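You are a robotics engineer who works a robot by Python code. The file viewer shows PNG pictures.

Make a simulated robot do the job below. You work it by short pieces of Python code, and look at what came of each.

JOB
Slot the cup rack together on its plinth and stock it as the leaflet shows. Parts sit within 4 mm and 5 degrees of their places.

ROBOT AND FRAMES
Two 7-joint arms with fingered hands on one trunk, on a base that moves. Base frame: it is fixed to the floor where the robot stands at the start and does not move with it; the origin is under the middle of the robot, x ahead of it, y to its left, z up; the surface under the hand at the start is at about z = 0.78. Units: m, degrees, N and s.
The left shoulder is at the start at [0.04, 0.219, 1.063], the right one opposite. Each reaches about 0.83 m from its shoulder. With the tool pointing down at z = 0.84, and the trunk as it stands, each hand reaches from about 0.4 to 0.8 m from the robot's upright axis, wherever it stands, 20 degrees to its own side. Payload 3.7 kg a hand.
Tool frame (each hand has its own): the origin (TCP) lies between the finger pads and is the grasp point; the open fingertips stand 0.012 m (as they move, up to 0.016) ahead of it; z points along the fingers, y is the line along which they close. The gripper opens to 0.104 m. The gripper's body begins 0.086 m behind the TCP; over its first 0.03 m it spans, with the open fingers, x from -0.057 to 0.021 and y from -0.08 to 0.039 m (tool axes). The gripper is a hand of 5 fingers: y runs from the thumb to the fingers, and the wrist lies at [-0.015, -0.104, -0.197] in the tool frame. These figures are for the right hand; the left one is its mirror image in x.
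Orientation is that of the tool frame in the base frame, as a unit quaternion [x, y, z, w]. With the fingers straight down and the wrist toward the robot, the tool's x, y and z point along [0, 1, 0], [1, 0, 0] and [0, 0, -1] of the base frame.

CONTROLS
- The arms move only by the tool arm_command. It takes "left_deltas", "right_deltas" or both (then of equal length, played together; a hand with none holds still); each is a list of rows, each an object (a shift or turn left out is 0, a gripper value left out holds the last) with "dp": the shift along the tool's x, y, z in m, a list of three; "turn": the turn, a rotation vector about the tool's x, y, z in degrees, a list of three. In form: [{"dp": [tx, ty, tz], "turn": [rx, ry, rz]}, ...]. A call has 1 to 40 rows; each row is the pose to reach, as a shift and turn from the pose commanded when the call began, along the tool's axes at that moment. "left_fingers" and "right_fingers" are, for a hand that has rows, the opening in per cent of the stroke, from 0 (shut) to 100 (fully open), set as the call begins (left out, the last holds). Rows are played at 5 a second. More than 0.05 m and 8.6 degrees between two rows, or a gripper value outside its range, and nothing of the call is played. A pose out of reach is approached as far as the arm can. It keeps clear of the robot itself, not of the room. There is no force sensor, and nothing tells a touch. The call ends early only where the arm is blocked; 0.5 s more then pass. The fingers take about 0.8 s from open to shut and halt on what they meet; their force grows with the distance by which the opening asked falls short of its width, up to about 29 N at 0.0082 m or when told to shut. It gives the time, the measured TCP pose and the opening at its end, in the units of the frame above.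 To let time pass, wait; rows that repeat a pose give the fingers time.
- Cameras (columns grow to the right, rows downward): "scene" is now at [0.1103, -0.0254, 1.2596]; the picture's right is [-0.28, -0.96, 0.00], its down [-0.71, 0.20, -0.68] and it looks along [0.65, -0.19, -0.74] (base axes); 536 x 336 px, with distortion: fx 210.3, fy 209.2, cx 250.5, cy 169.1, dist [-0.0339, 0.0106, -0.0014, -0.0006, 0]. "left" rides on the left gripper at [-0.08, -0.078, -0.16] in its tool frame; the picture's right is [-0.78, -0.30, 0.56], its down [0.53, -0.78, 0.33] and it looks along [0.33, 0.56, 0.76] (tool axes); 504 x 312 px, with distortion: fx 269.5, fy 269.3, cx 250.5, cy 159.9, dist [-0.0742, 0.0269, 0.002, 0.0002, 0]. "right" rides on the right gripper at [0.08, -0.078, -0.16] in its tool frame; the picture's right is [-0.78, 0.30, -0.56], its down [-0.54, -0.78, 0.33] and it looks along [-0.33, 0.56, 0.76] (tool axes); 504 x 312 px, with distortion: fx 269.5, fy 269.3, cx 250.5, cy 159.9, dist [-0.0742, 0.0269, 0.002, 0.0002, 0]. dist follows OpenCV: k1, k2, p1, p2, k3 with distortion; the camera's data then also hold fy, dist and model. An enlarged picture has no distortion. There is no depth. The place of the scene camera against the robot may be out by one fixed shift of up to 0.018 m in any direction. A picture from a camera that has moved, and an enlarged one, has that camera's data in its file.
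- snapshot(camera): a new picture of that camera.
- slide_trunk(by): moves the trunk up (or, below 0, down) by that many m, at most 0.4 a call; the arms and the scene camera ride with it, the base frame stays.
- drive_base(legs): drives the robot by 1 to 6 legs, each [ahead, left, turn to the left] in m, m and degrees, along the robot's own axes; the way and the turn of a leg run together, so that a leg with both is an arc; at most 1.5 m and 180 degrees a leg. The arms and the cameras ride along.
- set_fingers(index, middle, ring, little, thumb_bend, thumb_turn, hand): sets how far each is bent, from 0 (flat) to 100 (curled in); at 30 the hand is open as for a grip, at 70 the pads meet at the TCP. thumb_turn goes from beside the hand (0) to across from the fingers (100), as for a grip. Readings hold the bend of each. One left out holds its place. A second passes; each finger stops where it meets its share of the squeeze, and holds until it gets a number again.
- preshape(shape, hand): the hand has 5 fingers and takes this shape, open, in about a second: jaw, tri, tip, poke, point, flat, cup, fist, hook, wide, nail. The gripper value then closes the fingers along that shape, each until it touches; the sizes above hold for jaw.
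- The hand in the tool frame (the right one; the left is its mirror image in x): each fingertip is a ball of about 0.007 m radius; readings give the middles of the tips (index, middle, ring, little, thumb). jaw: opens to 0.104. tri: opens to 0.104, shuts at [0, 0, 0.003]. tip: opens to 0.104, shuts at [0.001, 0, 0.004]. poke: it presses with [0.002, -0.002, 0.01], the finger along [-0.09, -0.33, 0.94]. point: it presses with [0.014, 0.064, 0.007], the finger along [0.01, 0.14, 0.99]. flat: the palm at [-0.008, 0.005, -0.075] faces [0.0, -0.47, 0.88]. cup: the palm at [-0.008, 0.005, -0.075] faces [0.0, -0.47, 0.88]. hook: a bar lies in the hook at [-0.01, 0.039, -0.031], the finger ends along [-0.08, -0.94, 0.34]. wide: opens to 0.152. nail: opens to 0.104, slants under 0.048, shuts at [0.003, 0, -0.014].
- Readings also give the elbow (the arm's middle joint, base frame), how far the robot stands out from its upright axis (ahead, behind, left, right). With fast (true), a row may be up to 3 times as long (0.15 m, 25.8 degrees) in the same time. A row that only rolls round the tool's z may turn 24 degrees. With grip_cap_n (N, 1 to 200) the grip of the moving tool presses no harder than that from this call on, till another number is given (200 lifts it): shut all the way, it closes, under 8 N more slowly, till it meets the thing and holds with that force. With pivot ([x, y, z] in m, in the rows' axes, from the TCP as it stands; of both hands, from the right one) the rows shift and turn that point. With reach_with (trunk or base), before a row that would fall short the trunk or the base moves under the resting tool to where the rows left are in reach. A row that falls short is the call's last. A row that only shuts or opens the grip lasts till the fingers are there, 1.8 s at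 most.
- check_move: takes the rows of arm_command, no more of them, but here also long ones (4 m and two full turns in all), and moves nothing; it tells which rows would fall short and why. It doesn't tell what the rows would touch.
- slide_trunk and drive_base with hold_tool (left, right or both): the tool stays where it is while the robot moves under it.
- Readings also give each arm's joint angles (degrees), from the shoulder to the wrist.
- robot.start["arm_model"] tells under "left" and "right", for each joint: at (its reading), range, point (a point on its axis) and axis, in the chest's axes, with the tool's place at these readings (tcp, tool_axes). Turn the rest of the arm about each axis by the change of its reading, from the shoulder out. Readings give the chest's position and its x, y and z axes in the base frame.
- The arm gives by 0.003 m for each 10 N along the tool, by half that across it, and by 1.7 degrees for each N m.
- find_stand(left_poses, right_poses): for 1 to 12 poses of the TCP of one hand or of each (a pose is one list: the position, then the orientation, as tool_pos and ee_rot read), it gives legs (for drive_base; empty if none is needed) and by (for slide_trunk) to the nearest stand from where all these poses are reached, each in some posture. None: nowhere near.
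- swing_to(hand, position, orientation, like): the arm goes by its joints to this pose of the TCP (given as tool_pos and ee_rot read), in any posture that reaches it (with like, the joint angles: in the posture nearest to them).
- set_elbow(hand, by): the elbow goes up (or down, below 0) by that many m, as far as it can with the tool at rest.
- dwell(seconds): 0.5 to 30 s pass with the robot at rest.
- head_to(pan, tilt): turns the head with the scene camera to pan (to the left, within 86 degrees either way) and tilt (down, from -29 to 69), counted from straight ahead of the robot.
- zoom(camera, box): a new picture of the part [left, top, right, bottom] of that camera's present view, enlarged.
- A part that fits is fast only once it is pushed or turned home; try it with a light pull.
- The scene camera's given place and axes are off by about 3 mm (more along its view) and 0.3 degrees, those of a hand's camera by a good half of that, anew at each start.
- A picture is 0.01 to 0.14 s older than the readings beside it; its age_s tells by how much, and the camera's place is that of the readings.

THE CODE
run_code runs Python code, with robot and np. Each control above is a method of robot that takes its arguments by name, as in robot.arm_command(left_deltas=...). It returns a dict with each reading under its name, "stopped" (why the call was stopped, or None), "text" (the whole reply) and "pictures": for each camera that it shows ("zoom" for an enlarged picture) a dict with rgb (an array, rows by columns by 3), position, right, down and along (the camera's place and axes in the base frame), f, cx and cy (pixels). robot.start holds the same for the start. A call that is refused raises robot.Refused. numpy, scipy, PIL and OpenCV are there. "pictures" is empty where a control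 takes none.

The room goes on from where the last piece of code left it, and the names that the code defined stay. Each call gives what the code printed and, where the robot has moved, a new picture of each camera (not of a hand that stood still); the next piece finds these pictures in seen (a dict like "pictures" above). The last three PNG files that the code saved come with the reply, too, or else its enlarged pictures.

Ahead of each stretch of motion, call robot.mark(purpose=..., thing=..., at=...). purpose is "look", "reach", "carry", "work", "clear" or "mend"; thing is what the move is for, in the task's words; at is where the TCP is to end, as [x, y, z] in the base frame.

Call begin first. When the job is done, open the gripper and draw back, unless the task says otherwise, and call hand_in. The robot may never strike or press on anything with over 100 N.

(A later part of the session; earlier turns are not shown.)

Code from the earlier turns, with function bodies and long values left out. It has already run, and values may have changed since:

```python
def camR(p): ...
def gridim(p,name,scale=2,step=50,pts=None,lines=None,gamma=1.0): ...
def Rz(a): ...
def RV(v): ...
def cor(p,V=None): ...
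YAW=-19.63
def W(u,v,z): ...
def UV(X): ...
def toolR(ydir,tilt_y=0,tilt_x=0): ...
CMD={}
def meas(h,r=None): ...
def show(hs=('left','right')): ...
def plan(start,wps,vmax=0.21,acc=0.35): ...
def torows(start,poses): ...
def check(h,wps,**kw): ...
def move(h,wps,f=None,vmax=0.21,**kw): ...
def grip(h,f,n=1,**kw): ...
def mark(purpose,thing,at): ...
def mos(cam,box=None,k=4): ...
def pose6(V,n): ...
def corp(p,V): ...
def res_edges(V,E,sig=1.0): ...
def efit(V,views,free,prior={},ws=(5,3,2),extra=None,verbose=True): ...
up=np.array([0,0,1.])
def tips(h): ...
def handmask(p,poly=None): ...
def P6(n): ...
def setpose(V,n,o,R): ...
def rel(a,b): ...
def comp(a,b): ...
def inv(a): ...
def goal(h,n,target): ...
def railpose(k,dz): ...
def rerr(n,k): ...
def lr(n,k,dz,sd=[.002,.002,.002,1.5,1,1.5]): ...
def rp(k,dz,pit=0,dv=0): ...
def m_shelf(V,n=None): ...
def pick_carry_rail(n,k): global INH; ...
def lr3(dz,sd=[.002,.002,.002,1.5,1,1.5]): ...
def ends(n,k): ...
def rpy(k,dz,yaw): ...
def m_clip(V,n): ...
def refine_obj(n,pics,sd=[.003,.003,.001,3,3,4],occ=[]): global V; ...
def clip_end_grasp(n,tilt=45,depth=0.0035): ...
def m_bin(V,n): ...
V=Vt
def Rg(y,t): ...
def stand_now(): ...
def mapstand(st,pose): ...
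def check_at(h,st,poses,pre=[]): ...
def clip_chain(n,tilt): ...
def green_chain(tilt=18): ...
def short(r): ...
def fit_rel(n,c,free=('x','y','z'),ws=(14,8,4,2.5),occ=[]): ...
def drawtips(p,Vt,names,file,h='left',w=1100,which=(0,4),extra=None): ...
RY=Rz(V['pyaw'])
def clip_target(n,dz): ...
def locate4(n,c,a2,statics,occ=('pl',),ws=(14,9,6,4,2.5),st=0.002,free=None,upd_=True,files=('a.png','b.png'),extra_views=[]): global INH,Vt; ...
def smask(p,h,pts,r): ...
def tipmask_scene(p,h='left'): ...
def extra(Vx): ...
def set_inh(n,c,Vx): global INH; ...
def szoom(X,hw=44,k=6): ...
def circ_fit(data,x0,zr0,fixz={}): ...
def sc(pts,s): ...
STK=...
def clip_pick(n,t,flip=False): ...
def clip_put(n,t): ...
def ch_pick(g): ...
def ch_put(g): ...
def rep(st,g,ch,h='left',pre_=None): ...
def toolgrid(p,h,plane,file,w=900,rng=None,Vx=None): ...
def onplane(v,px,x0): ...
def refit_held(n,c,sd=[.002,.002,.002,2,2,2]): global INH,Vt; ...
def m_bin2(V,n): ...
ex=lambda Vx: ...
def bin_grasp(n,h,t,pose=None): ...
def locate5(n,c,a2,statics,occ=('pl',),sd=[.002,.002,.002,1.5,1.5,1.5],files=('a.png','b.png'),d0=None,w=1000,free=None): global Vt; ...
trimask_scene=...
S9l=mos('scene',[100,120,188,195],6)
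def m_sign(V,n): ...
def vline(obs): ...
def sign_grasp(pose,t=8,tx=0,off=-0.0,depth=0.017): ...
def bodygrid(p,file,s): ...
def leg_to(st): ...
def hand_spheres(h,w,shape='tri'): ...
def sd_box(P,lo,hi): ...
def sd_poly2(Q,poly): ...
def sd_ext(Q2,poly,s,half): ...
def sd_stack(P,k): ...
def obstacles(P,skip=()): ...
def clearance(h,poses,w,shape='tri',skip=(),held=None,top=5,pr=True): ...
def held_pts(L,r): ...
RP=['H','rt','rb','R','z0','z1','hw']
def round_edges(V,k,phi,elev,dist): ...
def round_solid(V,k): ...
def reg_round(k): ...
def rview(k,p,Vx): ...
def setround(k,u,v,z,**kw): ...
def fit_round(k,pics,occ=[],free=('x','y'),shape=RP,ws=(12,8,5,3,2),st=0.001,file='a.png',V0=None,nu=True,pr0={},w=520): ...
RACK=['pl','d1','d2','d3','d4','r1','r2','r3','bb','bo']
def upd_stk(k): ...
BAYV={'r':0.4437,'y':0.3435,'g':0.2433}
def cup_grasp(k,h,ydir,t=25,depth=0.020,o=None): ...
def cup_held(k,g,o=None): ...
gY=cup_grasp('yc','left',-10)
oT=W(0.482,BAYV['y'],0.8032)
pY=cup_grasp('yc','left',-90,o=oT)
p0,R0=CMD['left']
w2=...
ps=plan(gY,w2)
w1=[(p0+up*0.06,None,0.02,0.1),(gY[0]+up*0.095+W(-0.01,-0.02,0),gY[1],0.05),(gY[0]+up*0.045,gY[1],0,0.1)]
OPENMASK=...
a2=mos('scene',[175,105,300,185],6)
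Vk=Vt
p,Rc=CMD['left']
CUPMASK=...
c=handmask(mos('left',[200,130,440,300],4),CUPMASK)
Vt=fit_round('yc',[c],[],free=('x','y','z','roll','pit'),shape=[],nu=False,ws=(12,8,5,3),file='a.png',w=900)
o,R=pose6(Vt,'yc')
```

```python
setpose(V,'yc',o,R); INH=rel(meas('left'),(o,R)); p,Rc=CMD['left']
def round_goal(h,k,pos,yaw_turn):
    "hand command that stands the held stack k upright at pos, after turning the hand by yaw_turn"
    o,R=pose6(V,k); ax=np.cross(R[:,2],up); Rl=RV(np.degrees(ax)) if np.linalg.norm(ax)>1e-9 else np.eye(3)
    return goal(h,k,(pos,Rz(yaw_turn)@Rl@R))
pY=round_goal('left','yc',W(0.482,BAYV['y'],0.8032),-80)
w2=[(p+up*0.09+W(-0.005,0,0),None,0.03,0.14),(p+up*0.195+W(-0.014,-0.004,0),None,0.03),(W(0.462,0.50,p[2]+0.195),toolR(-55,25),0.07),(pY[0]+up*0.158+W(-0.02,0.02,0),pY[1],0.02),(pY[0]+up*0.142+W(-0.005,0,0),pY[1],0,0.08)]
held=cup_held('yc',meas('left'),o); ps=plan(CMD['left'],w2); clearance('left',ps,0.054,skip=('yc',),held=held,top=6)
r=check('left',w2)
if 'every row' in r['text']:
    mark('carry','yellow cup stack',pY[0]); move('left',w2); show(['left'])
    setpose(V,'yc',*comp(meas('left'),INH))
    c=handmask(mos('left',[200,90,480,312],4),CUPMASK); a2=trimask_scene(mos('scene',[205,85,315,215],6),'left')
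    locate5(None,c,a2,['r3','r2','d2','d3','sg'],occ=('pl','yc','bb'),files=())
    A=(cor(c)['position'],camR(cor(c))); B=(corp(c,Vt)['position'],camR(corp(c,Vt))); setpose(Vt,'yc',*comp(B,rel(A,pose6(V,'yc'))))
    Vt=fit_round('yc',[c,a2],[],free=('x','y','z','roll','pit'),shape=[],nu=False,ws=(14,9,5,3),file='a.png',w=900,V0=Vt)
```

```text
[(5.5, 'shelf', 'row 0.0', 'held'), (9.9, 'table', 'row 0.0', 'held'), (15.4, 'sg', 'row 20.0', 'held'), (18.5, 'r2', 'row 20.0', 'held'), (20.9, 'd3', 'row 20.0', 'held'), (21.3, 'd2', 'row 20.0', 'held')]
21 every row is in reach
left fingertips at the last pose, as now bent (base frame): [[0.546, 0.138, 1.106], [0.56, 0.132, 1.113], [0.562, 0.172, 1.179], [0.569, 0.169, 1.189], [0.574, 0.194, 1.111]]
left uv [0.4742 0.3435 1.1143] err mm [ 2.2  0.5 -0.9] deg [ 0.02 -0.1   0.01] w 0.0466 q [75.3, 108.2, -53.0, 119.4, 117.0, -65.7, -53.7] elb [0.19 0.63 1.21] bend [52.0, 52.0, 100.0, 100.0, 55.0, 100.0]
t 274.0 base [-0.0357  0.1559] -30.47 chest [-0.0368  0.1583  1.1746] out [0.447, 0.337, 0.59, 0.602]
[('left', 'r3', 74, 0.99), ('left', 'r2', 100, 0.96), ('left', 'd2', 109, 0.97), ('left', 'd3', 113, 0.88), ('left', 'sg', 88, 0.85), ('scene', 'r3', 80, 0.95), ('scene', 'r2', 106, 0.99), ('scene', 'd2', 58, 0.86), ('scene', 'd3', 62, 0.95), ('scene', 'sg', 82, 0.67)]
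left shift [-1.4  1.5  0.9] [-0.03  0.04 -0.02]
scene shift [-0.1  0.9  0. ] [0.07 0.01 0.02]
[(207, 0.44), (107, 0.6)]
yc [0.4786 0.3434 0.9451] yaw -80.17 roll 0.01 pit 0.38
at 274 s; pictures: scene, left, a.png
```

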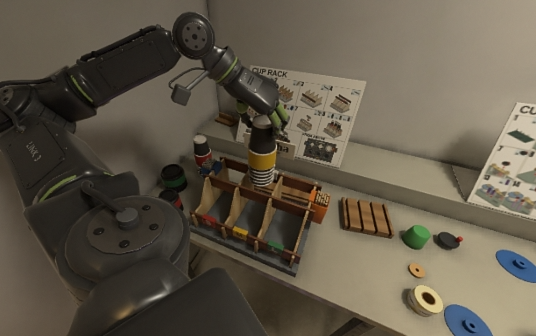

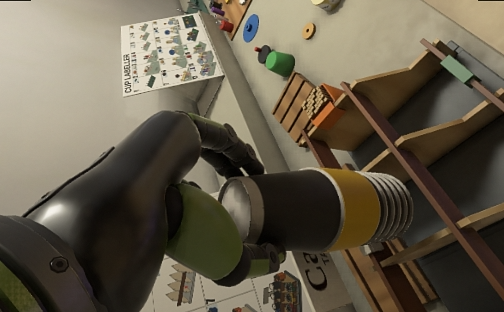

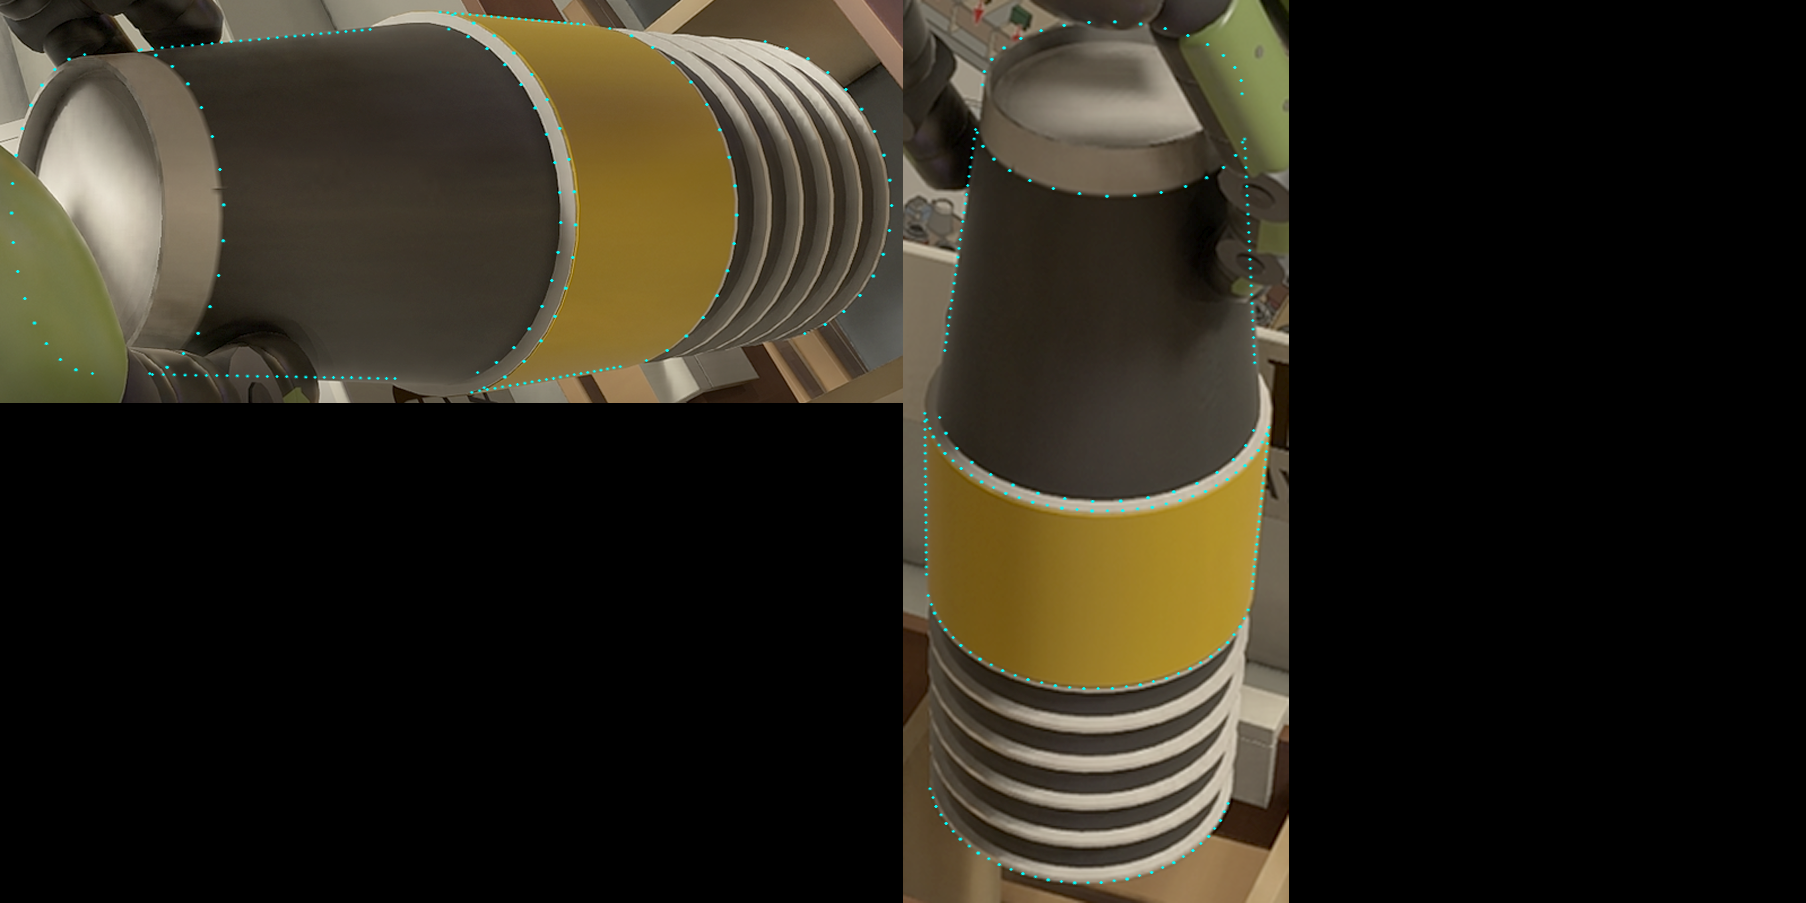

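```python
setpose(V,'yc',*pose6(Vt,'yc')); set_inh('yc',c,Vt)
gA=round_goal('left','yc',W(0.4808,BAYV['y'],0.93),0); gB=round_goal('left','yc',W(0.4812,BAYV['y'],0.83),0); gC=round_goal('left','yc',W(0.482,BAYV['y'],0.8035),0)
mark('carry','yellow cup stack',gC[0]); move('left',[(gA[0],gA[1],0.007,0.07),(gB[0],gB[1],0.01,0.1),(gC[0],gC[1],0,0.04)]); show(['left'])
def locate_round(k,h,mask,box,sbox,statics,occ,free=('x','y','z','roll','pit'),file='a.png',ws=(10,7,4,2.5),d0=None,smaskf=None):
    global c,a2,Vt
    setpose(V,k,*comp(meas(h),INH))
    c=handmask(mos(h,box,4),mask); a2=sbox if isinstance(sbox,dict) else mos('scene',sbox,6); a2=(smaskf or trimask_scene)(a2,h)
    locate5(None,c,a2,statics,occ=tuple(occ)+(k,),files=(),d0=d0)
    A=(cor(c)['position'],camR(cor(c))); B=(corp(c,Vt)['position'],camR(corp(c,Vt))); setpose(Vt,k,*comp(B,rel(A,pose6(V,k))))
    Vt=fit_round(k,[c,a2],list(statics)+list(occ),free=free,shape=[],nu=False,ws=ws,file=file,w=800,V0=Vt)
    setpose(V,k,*pose6(Vt,k)); set_inh(k,c,Vt); o,R=pose6(V,k); print('top',UV(o+R[:,2]*V[k+'_H']))
locate_round('yc','left',CUPMASK,[200,60,480,312],[215,125,310,225],['r3','r2','d2','d3'],['pl','sg','bb'])
```

```text
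left uv [0.4775 0.3431 0.9724] err mm [ 2.3 -1.1 -1.2] deg [-0.04 -0.12 -0.09] w 0.0469 q [68.6, 111.5, -78.3, 124.2, 110.8, -38.0, -65.5] elb [0.19 0.63 1.21] bend [52.0, 52.0, 100.0, 100.0, 55.0, 100.0]
t 276.5 base [-0.0357  0.1559] -30.47 chest [-0.0368  0.1583  1.1746] out [0.447, 0.337, 0.581, 0.602]
[('left', 'r3', 54, 1.0), ('left', 'r2', 123, 0.95), ('left', 'd2', 168, 0.89), ('left', 'd3', 175, 0.81), ('scene', 'r3', 70, 0.96), ('scene', 'r2', 106, 0.98), ('scene', 'd2', 71, 0.86), ('scene', 'd3', 73, 0.9)]
left shift [-1.1  0.2 -0.6] [ 0.05  0.06 -0.08]
scene shift [ 0.3  1.4 -0.4] [0.05 0.   0.04]
[(136, 0.69), (57, 0.68)]
yc [0.4804 0.3431 0.804 ] yaw -80.33 roll -0.07 pit -0.01
top [0.4806 0.3432 0.99  ]
at 277 s; pictures: scene, left, a.png
```

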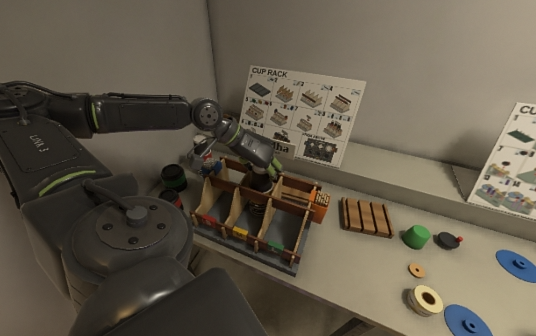

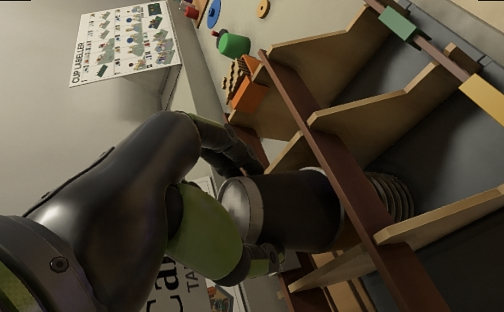

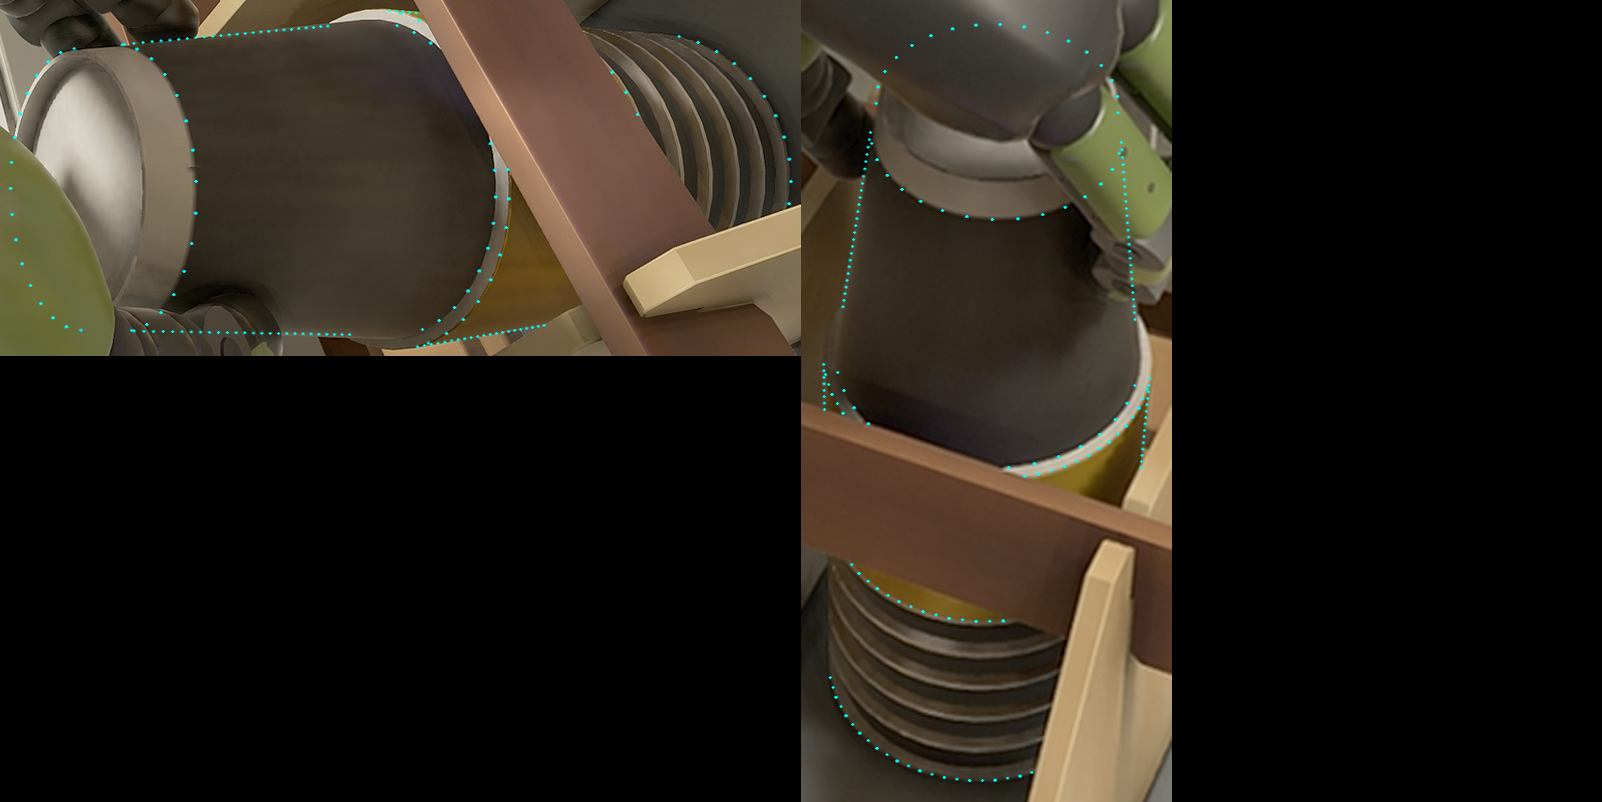

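```python
o,R=pose6(V,'yc'); setpose(V,'yc',W(0.4808,0.3431,0.8032),Rz(YAW)); upd_stk('yc')
gR_=cup_grasp('rc','left',-45); p0,R0=CMD['left']
w1=[(p0+up*0.058+W(-0.004,0,0),None,0.025,0.1),(W(0.48,0.52,1.03),toolR(-75,25),0.06),(gR_[0]+up*0.075,gR_[1],0.028),(gR_[0]+up*0.04,gR_[1],0,0.1)]
ps=plan(CMD['left'],w1); cl=clearance('left',[CMD['left']]+ps+[gR_],0.072); r=check('left',w1+[gR_])
if 'every row' in r['text'] and cl[0][0]>4:
    mark('clear','yellow cup stack',w1[0][0]); grip('left',70)
    mark('reach','red cup stack',gR_[0]); move('left',w1); show(['left'])
    c=handmask(mos('left',[200,130,440,300],4),OPENMASK)
    Vk=fit_round('rc',[c],RACK,shape=[],nu=False,ws=(14,9,5,3),file='a.png',w=900)
    o=pose6(Vk,'rc')[0]; print('tips rel. cup top',((tips('left')[[0,1,4]]-o-up*V['rc_H'])@Rz(YAW-45)*1000).round(1))
```

```text
[(7.3, 'yc', 'row 0.0', (9, 43, 4)), (9.5, 'rc', 'row 16.0', (-8, 43, 4)), (20.5, 'sg', 'row 0.0', (45, 18, -46)), (29.0, 'd3', 'row 0.0', (-8, 43, 4)), (30.6, 'd2', 'row 0.0', (0, -43, 4))]
18 every row is in reach
left fingertips at the last pose, as now bent (base frame): [[0.753, 0.359, 0.923], [0.768, 0.366, 0.931], [0.74, 0.392, 1.0], [0.747, 0.396, 1.01], [0.733, 0.42, 0.928]]
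left uv [0.5723 0.6185 0.9715] err mm [ 2.5  2.  -0.8] deg [-0.17 -0.24 -0.1 ] w 0.0736 q [70.9, 115.6, -85.5, 88.7, 114.1, -35.3, -60.0] elb [0.16 0.63 1.22] bend [42.0, 42.0, 95.0, 96.0, 42.0, 99.0]
t 281.6 base [-0.0357  0.1559] -30.47 chest [-0.0365  0.1593  1.176 ] out [0.447, 0.336, 0.734, 0.602]
[(182, 0.45)]
rc [0.5733 0.6193 0.779 ] yaw 0.0 roll 0.0 pit 0.0
tips rel. cup top [[ 42.2  -7.7  14.7]
 [ 44.7   9.1  22.8]
 [-45.1   0.   20. ]]
at 282 s; pictures: scene, left, a.png
```

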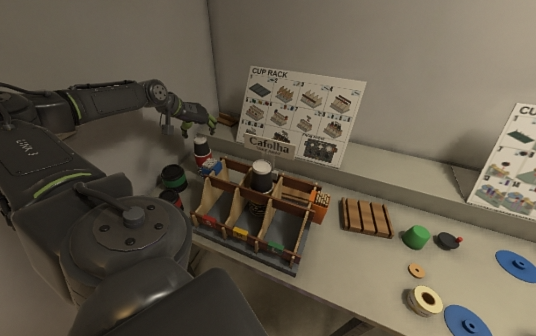

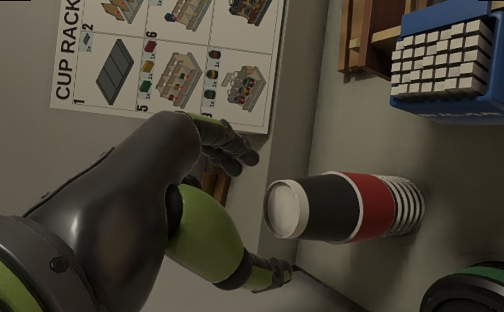

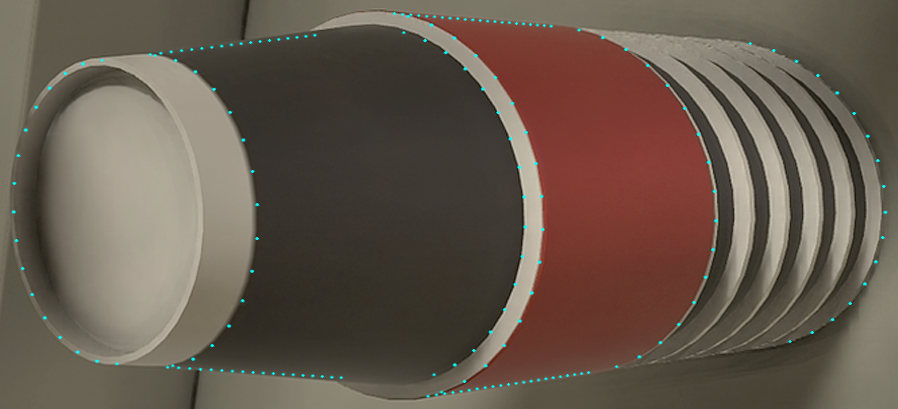

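```python
S13=mos('scene',[150,155,200,215],6); S13['mask']=[]
V.update({k:Vk[k] for k in P6('rc')}); p,Rc=CMD['left']
move('left',[(p-up*0.036+Rz(YAW-45)@[-0.001,0,0],None,0,0.09)])
grip('left',0,grip_cap_n=15); show(['left'])
c=handmask(mos('left',[200,130,440,300],4),CUPMASK)
Vt=fit_round('rc',[c],[],free=('x','y','z','roll','pit'),shape=[],nu=False,ws=(12,8,5,3),file='a.png',w=900)
o,R=pose6(Vt,'rc'); print('tips rel. cup top',((tips('left')[[0,1,4]]-o-R[:,2]*V['rc_H'])@Rz(YAW-45)*1000).round(1))
setpose(V,'rc',o,R); INH=rel(meas('left'),(o,R)); p,Rc=CMD['left']
pR=round_goal('left','rc',W(0.482,BAYV['r'],0.8032),-45)
w2=[(p+up*0.19,None,0.03,0.16),(W(0.482,0.53,p[2]+0.195),toolR(-72,25),0.05),(pR[0]+up*0.168+W(-0.004,0.004,0),pR[1],0.015),(pR[0]+up*0.138+W(-0.002,0,0),pR[1],0,0.08)]
held=cup_held('rc',meas('left'),o); ps=plan(CMD['left'],w2); clearance('left',ps,0.048,skip=('rc','table'),held=held,top=6); clearance('left',[ps[-1],pR],0.066,skip=('rc','table','plinth'),held=held,top=6)
r=check('left',w2+[pR])
```

```text
left uv [0.5702 0.6195 0.9338] err mm [ 1.2  2.3 -2.5] deg [-0.09 -0.15 -0.1 ] w 0.0423 q [72.6, 114.2, -92.7, 88.2, 116.0, -29.9, -62.9] elb [0.17 0.64 1.21] bend [53.0, 55.0, 99.0, 99.0, 55.0, 100.0]
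t 284.9 base [-0.0357  0.1559] -30.47 chest [-0.0365  0.1593  1.176 ] out [0.447, 0.336, 0.734, 0.602]
[(177, 0.56)]
rc [0.5739 0.6194 0.7787] yaw 0.0 roll -0.02 pit -0.37
tips rel. cup top [[ 26.7  -7.5 -22.7]
 [ 24.7   8.1 -14.3]
 [-32.   -0.  -18.3]]
[(16.2, 'bb', 'row 15.0', 'held'), (16.5, 'r2', 'row 15.0', 'held'), (18.8, 'd2', 'row 15.0', 'held'), (20.6, 'r3', 'row 15.0', 'held'), (21.5, 'sg', 'row 15.0', 'held'), (21.9, 'd1', 'row 15.0', 'held')]
[(7.7, 'bb', 'row 1.0', (0, -40, 4)), (9.2, 'r2', 'row 0.3', 'held'), (12.2, 'd2', 'row 1.0', 'held'), (12.8, 'r3', 'row 1.0', 'held'), (16.9, 'd1', 'row 1.0', 'held'), (17.0, 'yc', 'row 1.0', (10, 51, -38))]
22 every row is in reach
left fingertips at the last pose, as now bent (base frame): [[0.587, 0.232, 0.952], [0.602, 0.228, 0.96], [0.602, 0.264, 1.025], [0.61, 0.262, 1.034], [0.614, 0.285, 0.957]]
at 285 s; pictures: scene, left, a.png
```

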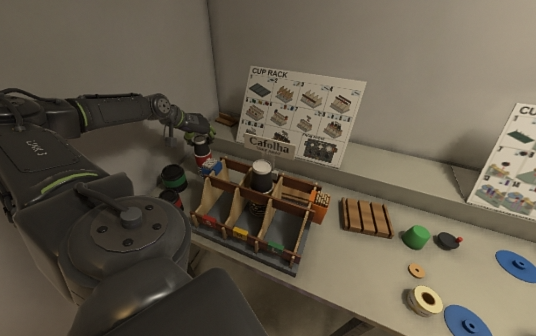

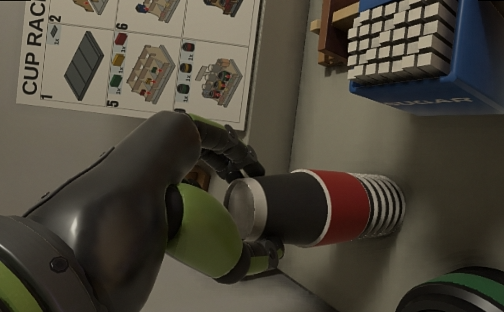

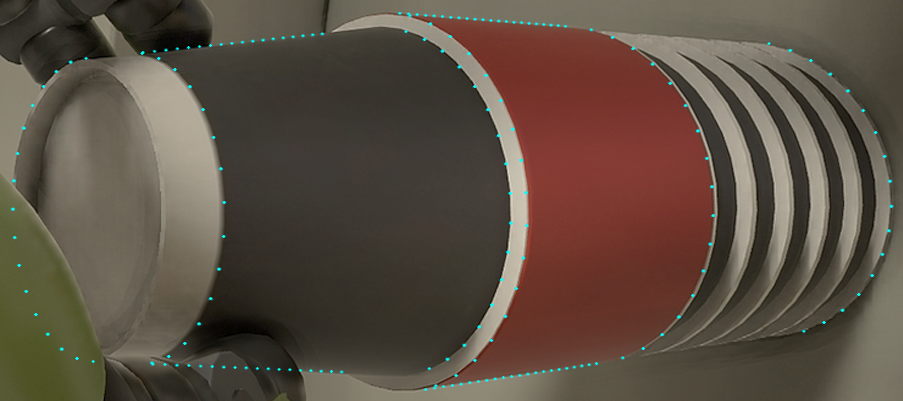

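```python
w2=[(p+up*0.19,None,0.03,0.16),(W(0.482,0.53,p[2]+0.195),toolR(-72,25),0.05),(pR[0]+up*0.175+W(-0.001,0.001,0),pR[1],0.018),(pR[0]+up*0.008,pR[1],0,0.09)]
ps=plan(CMD['left'],w2); cl=clearance('left',ps,0.048,skip=('rc','table','plinth'),held=held,top=6)
mark('carry','red cup stack',pR[0]); move('left',w2); show(['left'])
locate_round('rc','left',CUPMASK,[200,60,480,312],[185,120,280,220],['r3','r2','d1','d2'],['pl','sg','bb','yc'])
```

```text
[(9.9, 'r2', 'row 15.7', 'held'), (12.2, 'd2', 'row 23.0', 'held'), (12.8, 'bb', 'row 15.7', 'held'), (12.8, 'r3', 'row 23.0', 'held'), (16.2, 'd1', 'row 15.7', 'held'), (17.6, 'sg', 'row 23.0', (45, 18, -46))]
left uv [0.4815 0.4445 0.9671] err mm [ 2.5  1.2 -1.8] deg [ 0.21 -0.13 -0.19] w 0.0414 q [79.6, 119.1, -88.9, 111.7, 125.4, -49.5, -90.8] elb [0.14 0.64 1.2 ] bend [53.0, 55.0, 100.0, 100.0, 55.0, 100.0]
t 290.3 base [-0.0357  0.1559] -30.47 chest [-0.0367  0.159   1.176 ] out [0.447, 0.336, 0.623, 0.602]
[('left', 'r3', 34, 0.82), ('left', 'r2', 136, 0.93), ('left', 'd1', 124, 0.9), ('left', 'd2', 155, 0.8), ('scene', 'r3', 13, 0.85), ('scene', 'r2', 92, 0.93), ('scene', 'd1', 69, 0.87), ('scene', 'd2', 71, 0.82)]
left shift [-0.8  1.1 -0.4] [0.05 0.04 0.03]
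scene shift [-0.2  1.2 -0.3] [ 0.05 -0.02  0.03]
[(120, 0.7), (54, 0.65)]
rc [0.4824 0.4443 0.8121] yaw -45.07 roll 0.22 pit -0.68
top [0.4805 0.4453 0.9821]
at 290 s; pictures: scene, left, a.png
```

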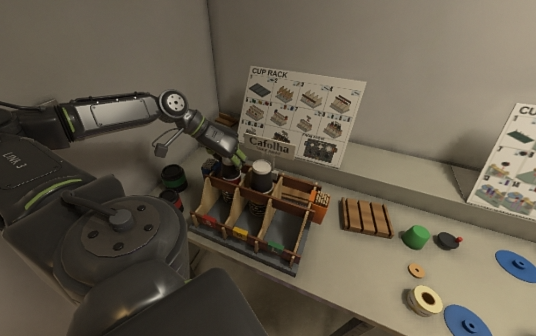

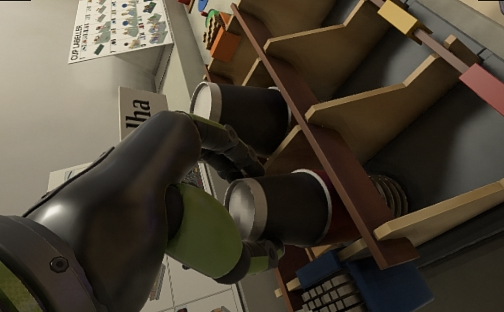

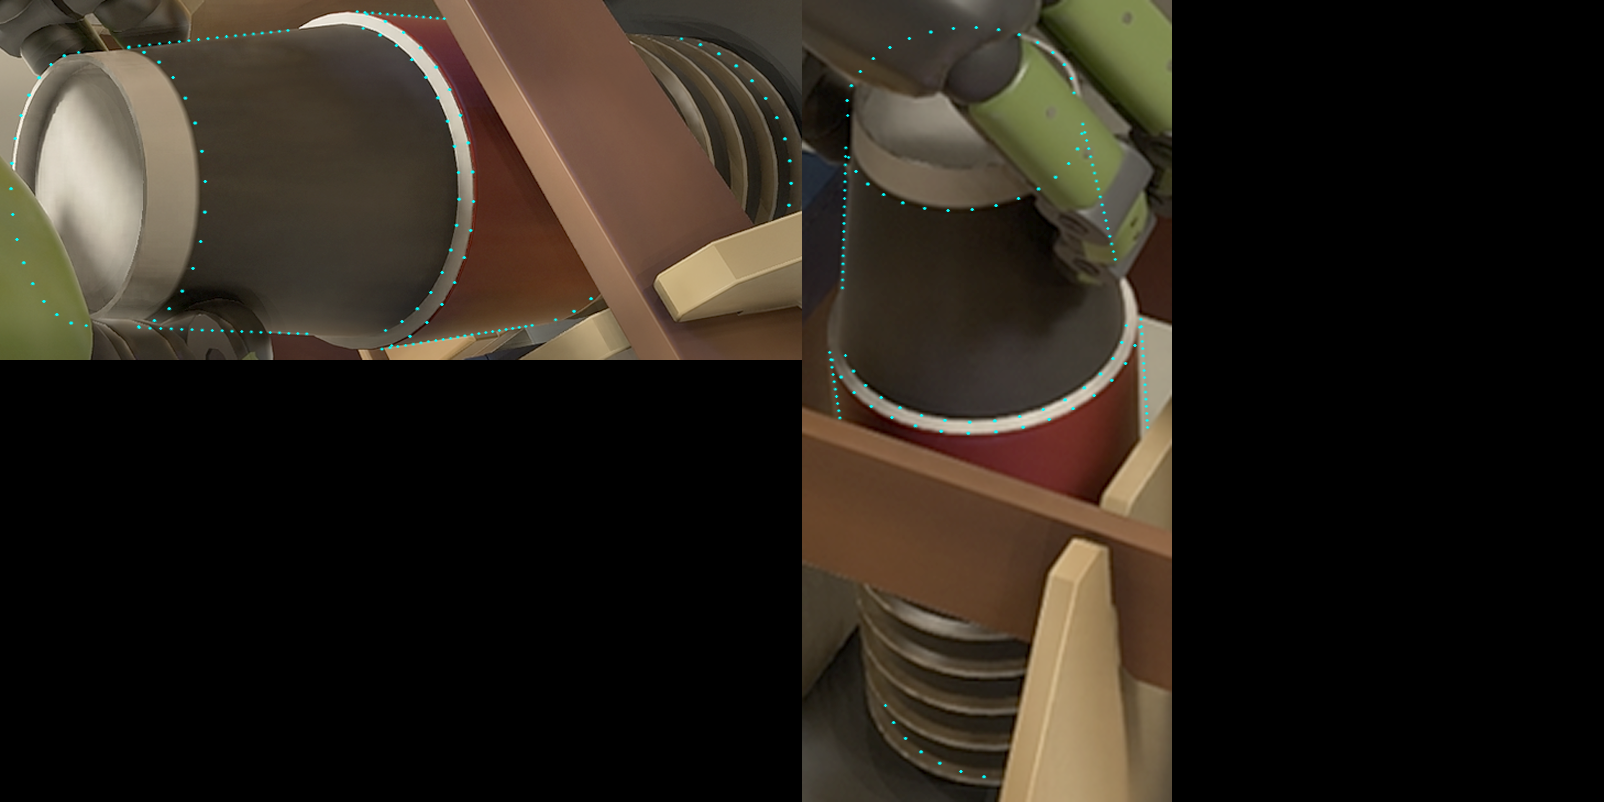

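```python
p,Rc=CMD['left']
move('left',[(p+W(0.001,-0.001,-0.0087),None,0,0.03)]); p,Rc=CMD['left']
mark('clear','red cup stack',p+up*0.06); grip('left',60)
move('left',[(p+up*0.062+W(-0.004,0,0),None,0,0.12)]); show(['left'])
setpose(V,'rc',W(0.482,0.4437,0.8032),Rz(YAW))
c=handmask(mos('left',[200,60,504,312],4),OPENMASK); a2=trimask_scene(mos('scene',[150,140,300,230],6),'left')
locate5(None,c,a2,['r3','r2','d1','d2','d3'],occ=('pl','rc','yc','bb','sg'),files=())
Vb=Vt
for k,fl in (('rc','a.png'),('yc','b.png')):
    Vx=fit_round(k,[c,a2],RACK+[j for j in('rc','yc') if j!=k],shape=[],nu=False,ws=(6,4,3,2),file=fl,w=700,V0=Vb); V.update({j:Vx[j] for j in P6(k)}); upd_stk(k)
```

```text
left uv [0.4778 0.4433 1.0198] err mm [ 1.8  0.9 -2.4] deg [ 0.21 -0.13 -0.19] w 0.0631 q [79.1, 120.4, -78.7, 112.5, 125.8, -56.9, -84.8] elb [0.14 0.64 1.21] bend [46.0, 46.0, 95.0, 96.0, 46.0, 99.0]
t 294.1 base [-0.0357  0.1559] -30.47 chest [-0.0373  0.1578  1.1761] out [0.447, 0.336, 0.618, 0.602]
[('left', 'r3', 59, 0.92), ('left', 'r2', 127, 0.93), ('left', 'd1', 124, 0.95), ('left', 'd2', 211, 0.82), ('left', 'd3', 45, 0.91), ('scene', 'r3', 47, 0.94), ('scene', 'r2', 110, 0.93), ('scene', 'd1', 87, 0.85), ('scene', 'd2', 87, 0.8), ('scene', 'd3', 80, 0.88)]
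left shift [-1.6 -0.3  0. ] [ 0.01  0.08 -0.01]
scene shift [ 0.1  1.5 -0.5] [ 0.03 -0.01  0.02]
[(70, 0.5), (49, 0.41)]
rc [0.4831 0.4441 0.8032] yaw 0.0 roll 0.0 pit 0.0
[(82, 0.43), (81, 0.57)]
yc [0.481  0.3432 0.8032] yaw 0.0 roll 0.0 pit 0.0
at 294 s; pictures: scene, left, a.png, b.png
```

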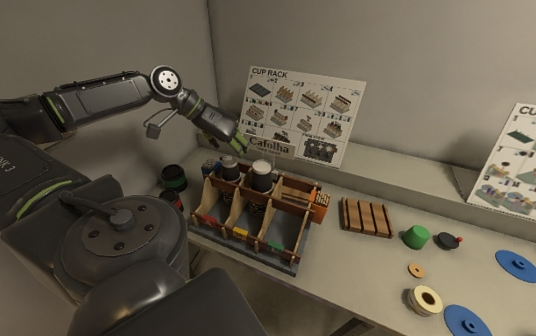

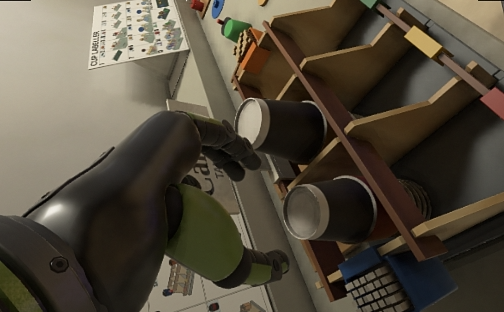

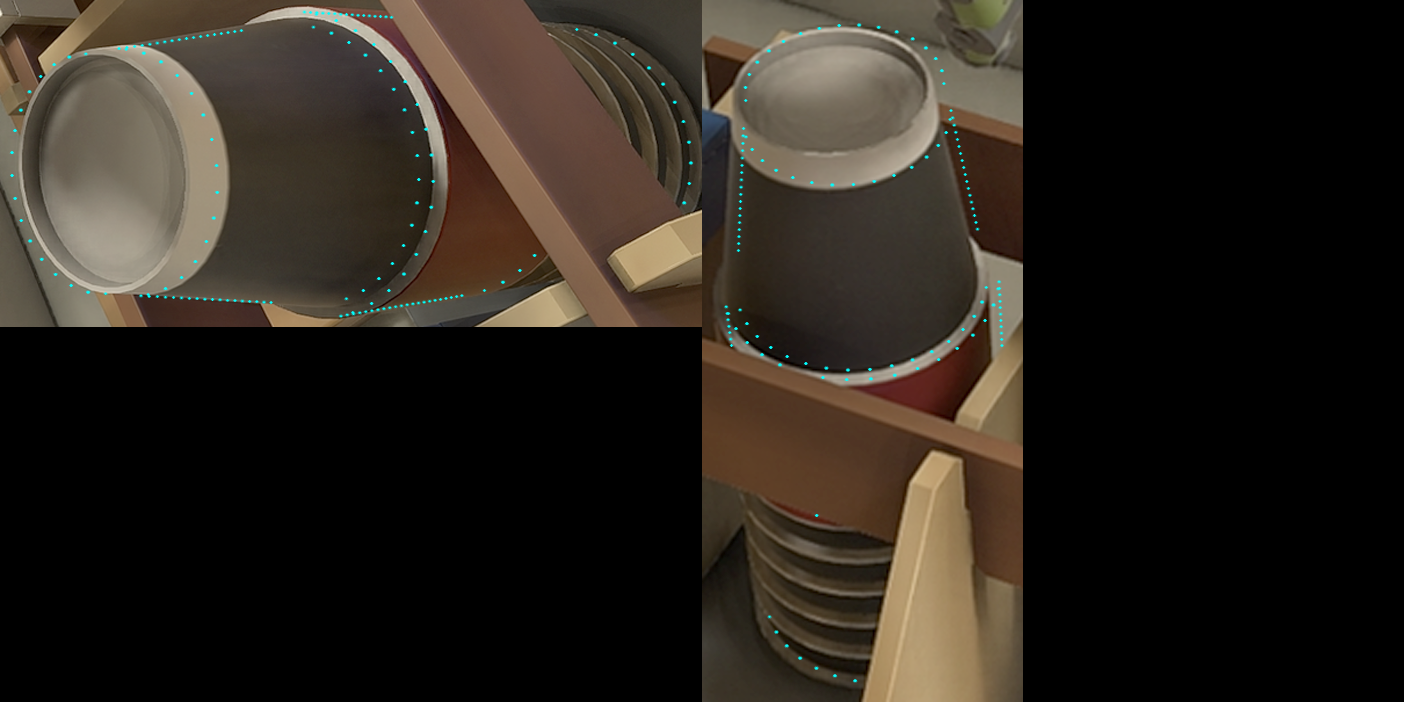

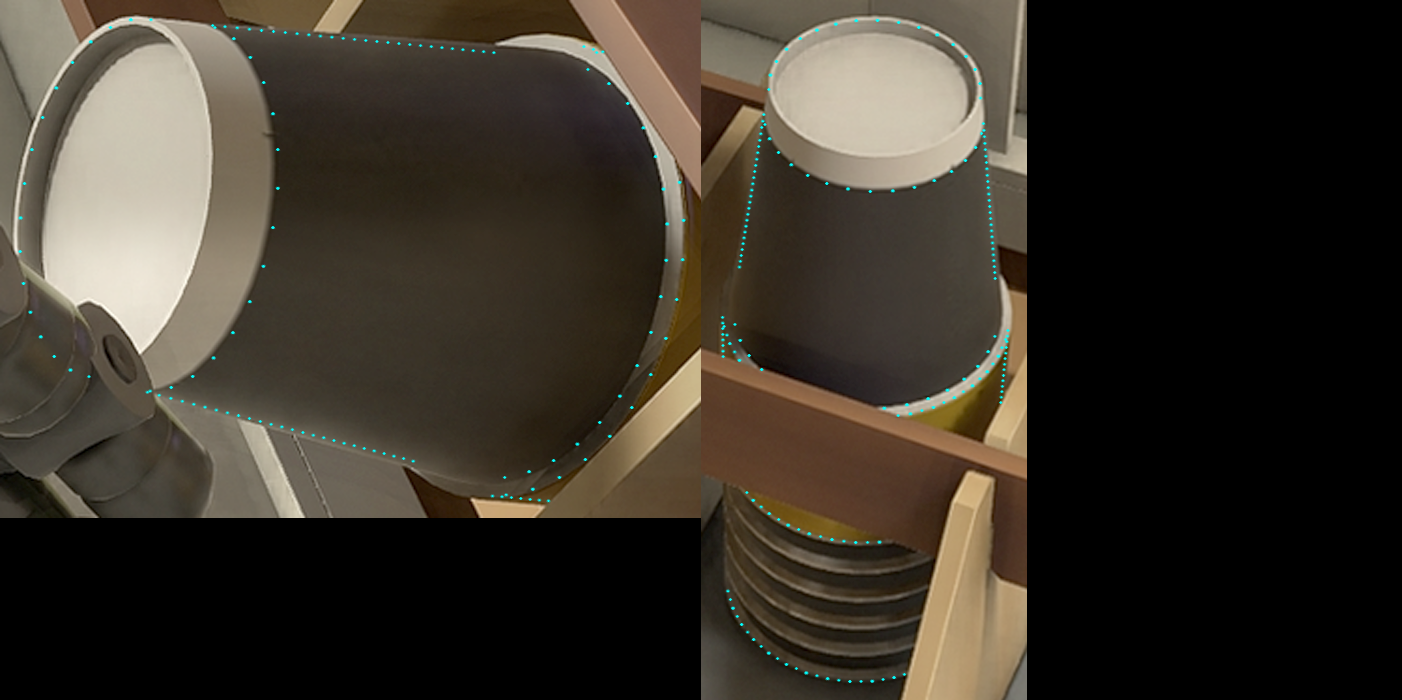

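```python
def multi_round(k,pics,occ,V0,span=0.003,free=('x','y'),file='a.png',dz=(0,),w=700):
    best=None; o,R=pose6(V0,k)
    for du in (-span,0,span):
        for dv in (-span,0,span):
          for z_ in dz:
            Vx=dict(V0); setpose(Vx,k,o+W(du,dv,z_),R); views=[(p,[rview(k,p,Vx)],occ) for p in pics]
            Vx,E=efit(Vx,views,[k+a for a in free],{},ws=(6,3),verbose=False)
            s=sum((e['g']*np.exp(-0.5*(res_edges(Vx,[e])/1.2)**2)).sum() for e in E if len(e['I']))
            if best is None or s>best[0]: best=(s,Vx)
    return fit_round(k,pics,occ,free=free,shape=[],nu=False,ws=(4,3,3,2),file=file,w=w,V0=best[1])
Vx=multi_round('rc',[c,a2],RACK+['yc'],Vb); V.update({j:Vx[j] for j in P6('rc')}); upd_stk('rc')
S14=mos('scene',[150,155,200,215],6); S14['mask']=[]
gridim(S14,'b.png',scale=2.5,gamma=0.55); gridim(S9l,'c.png',scale=2,gamma=0.55)
```

```text
[(133, 0.59), (70, 0.63)]
rc [0.4803 0.4454 0.8032] yaw 0.0 roll 0.0 pit 0.0
at 294 s; pictures: a.png, b.png, c.png
```

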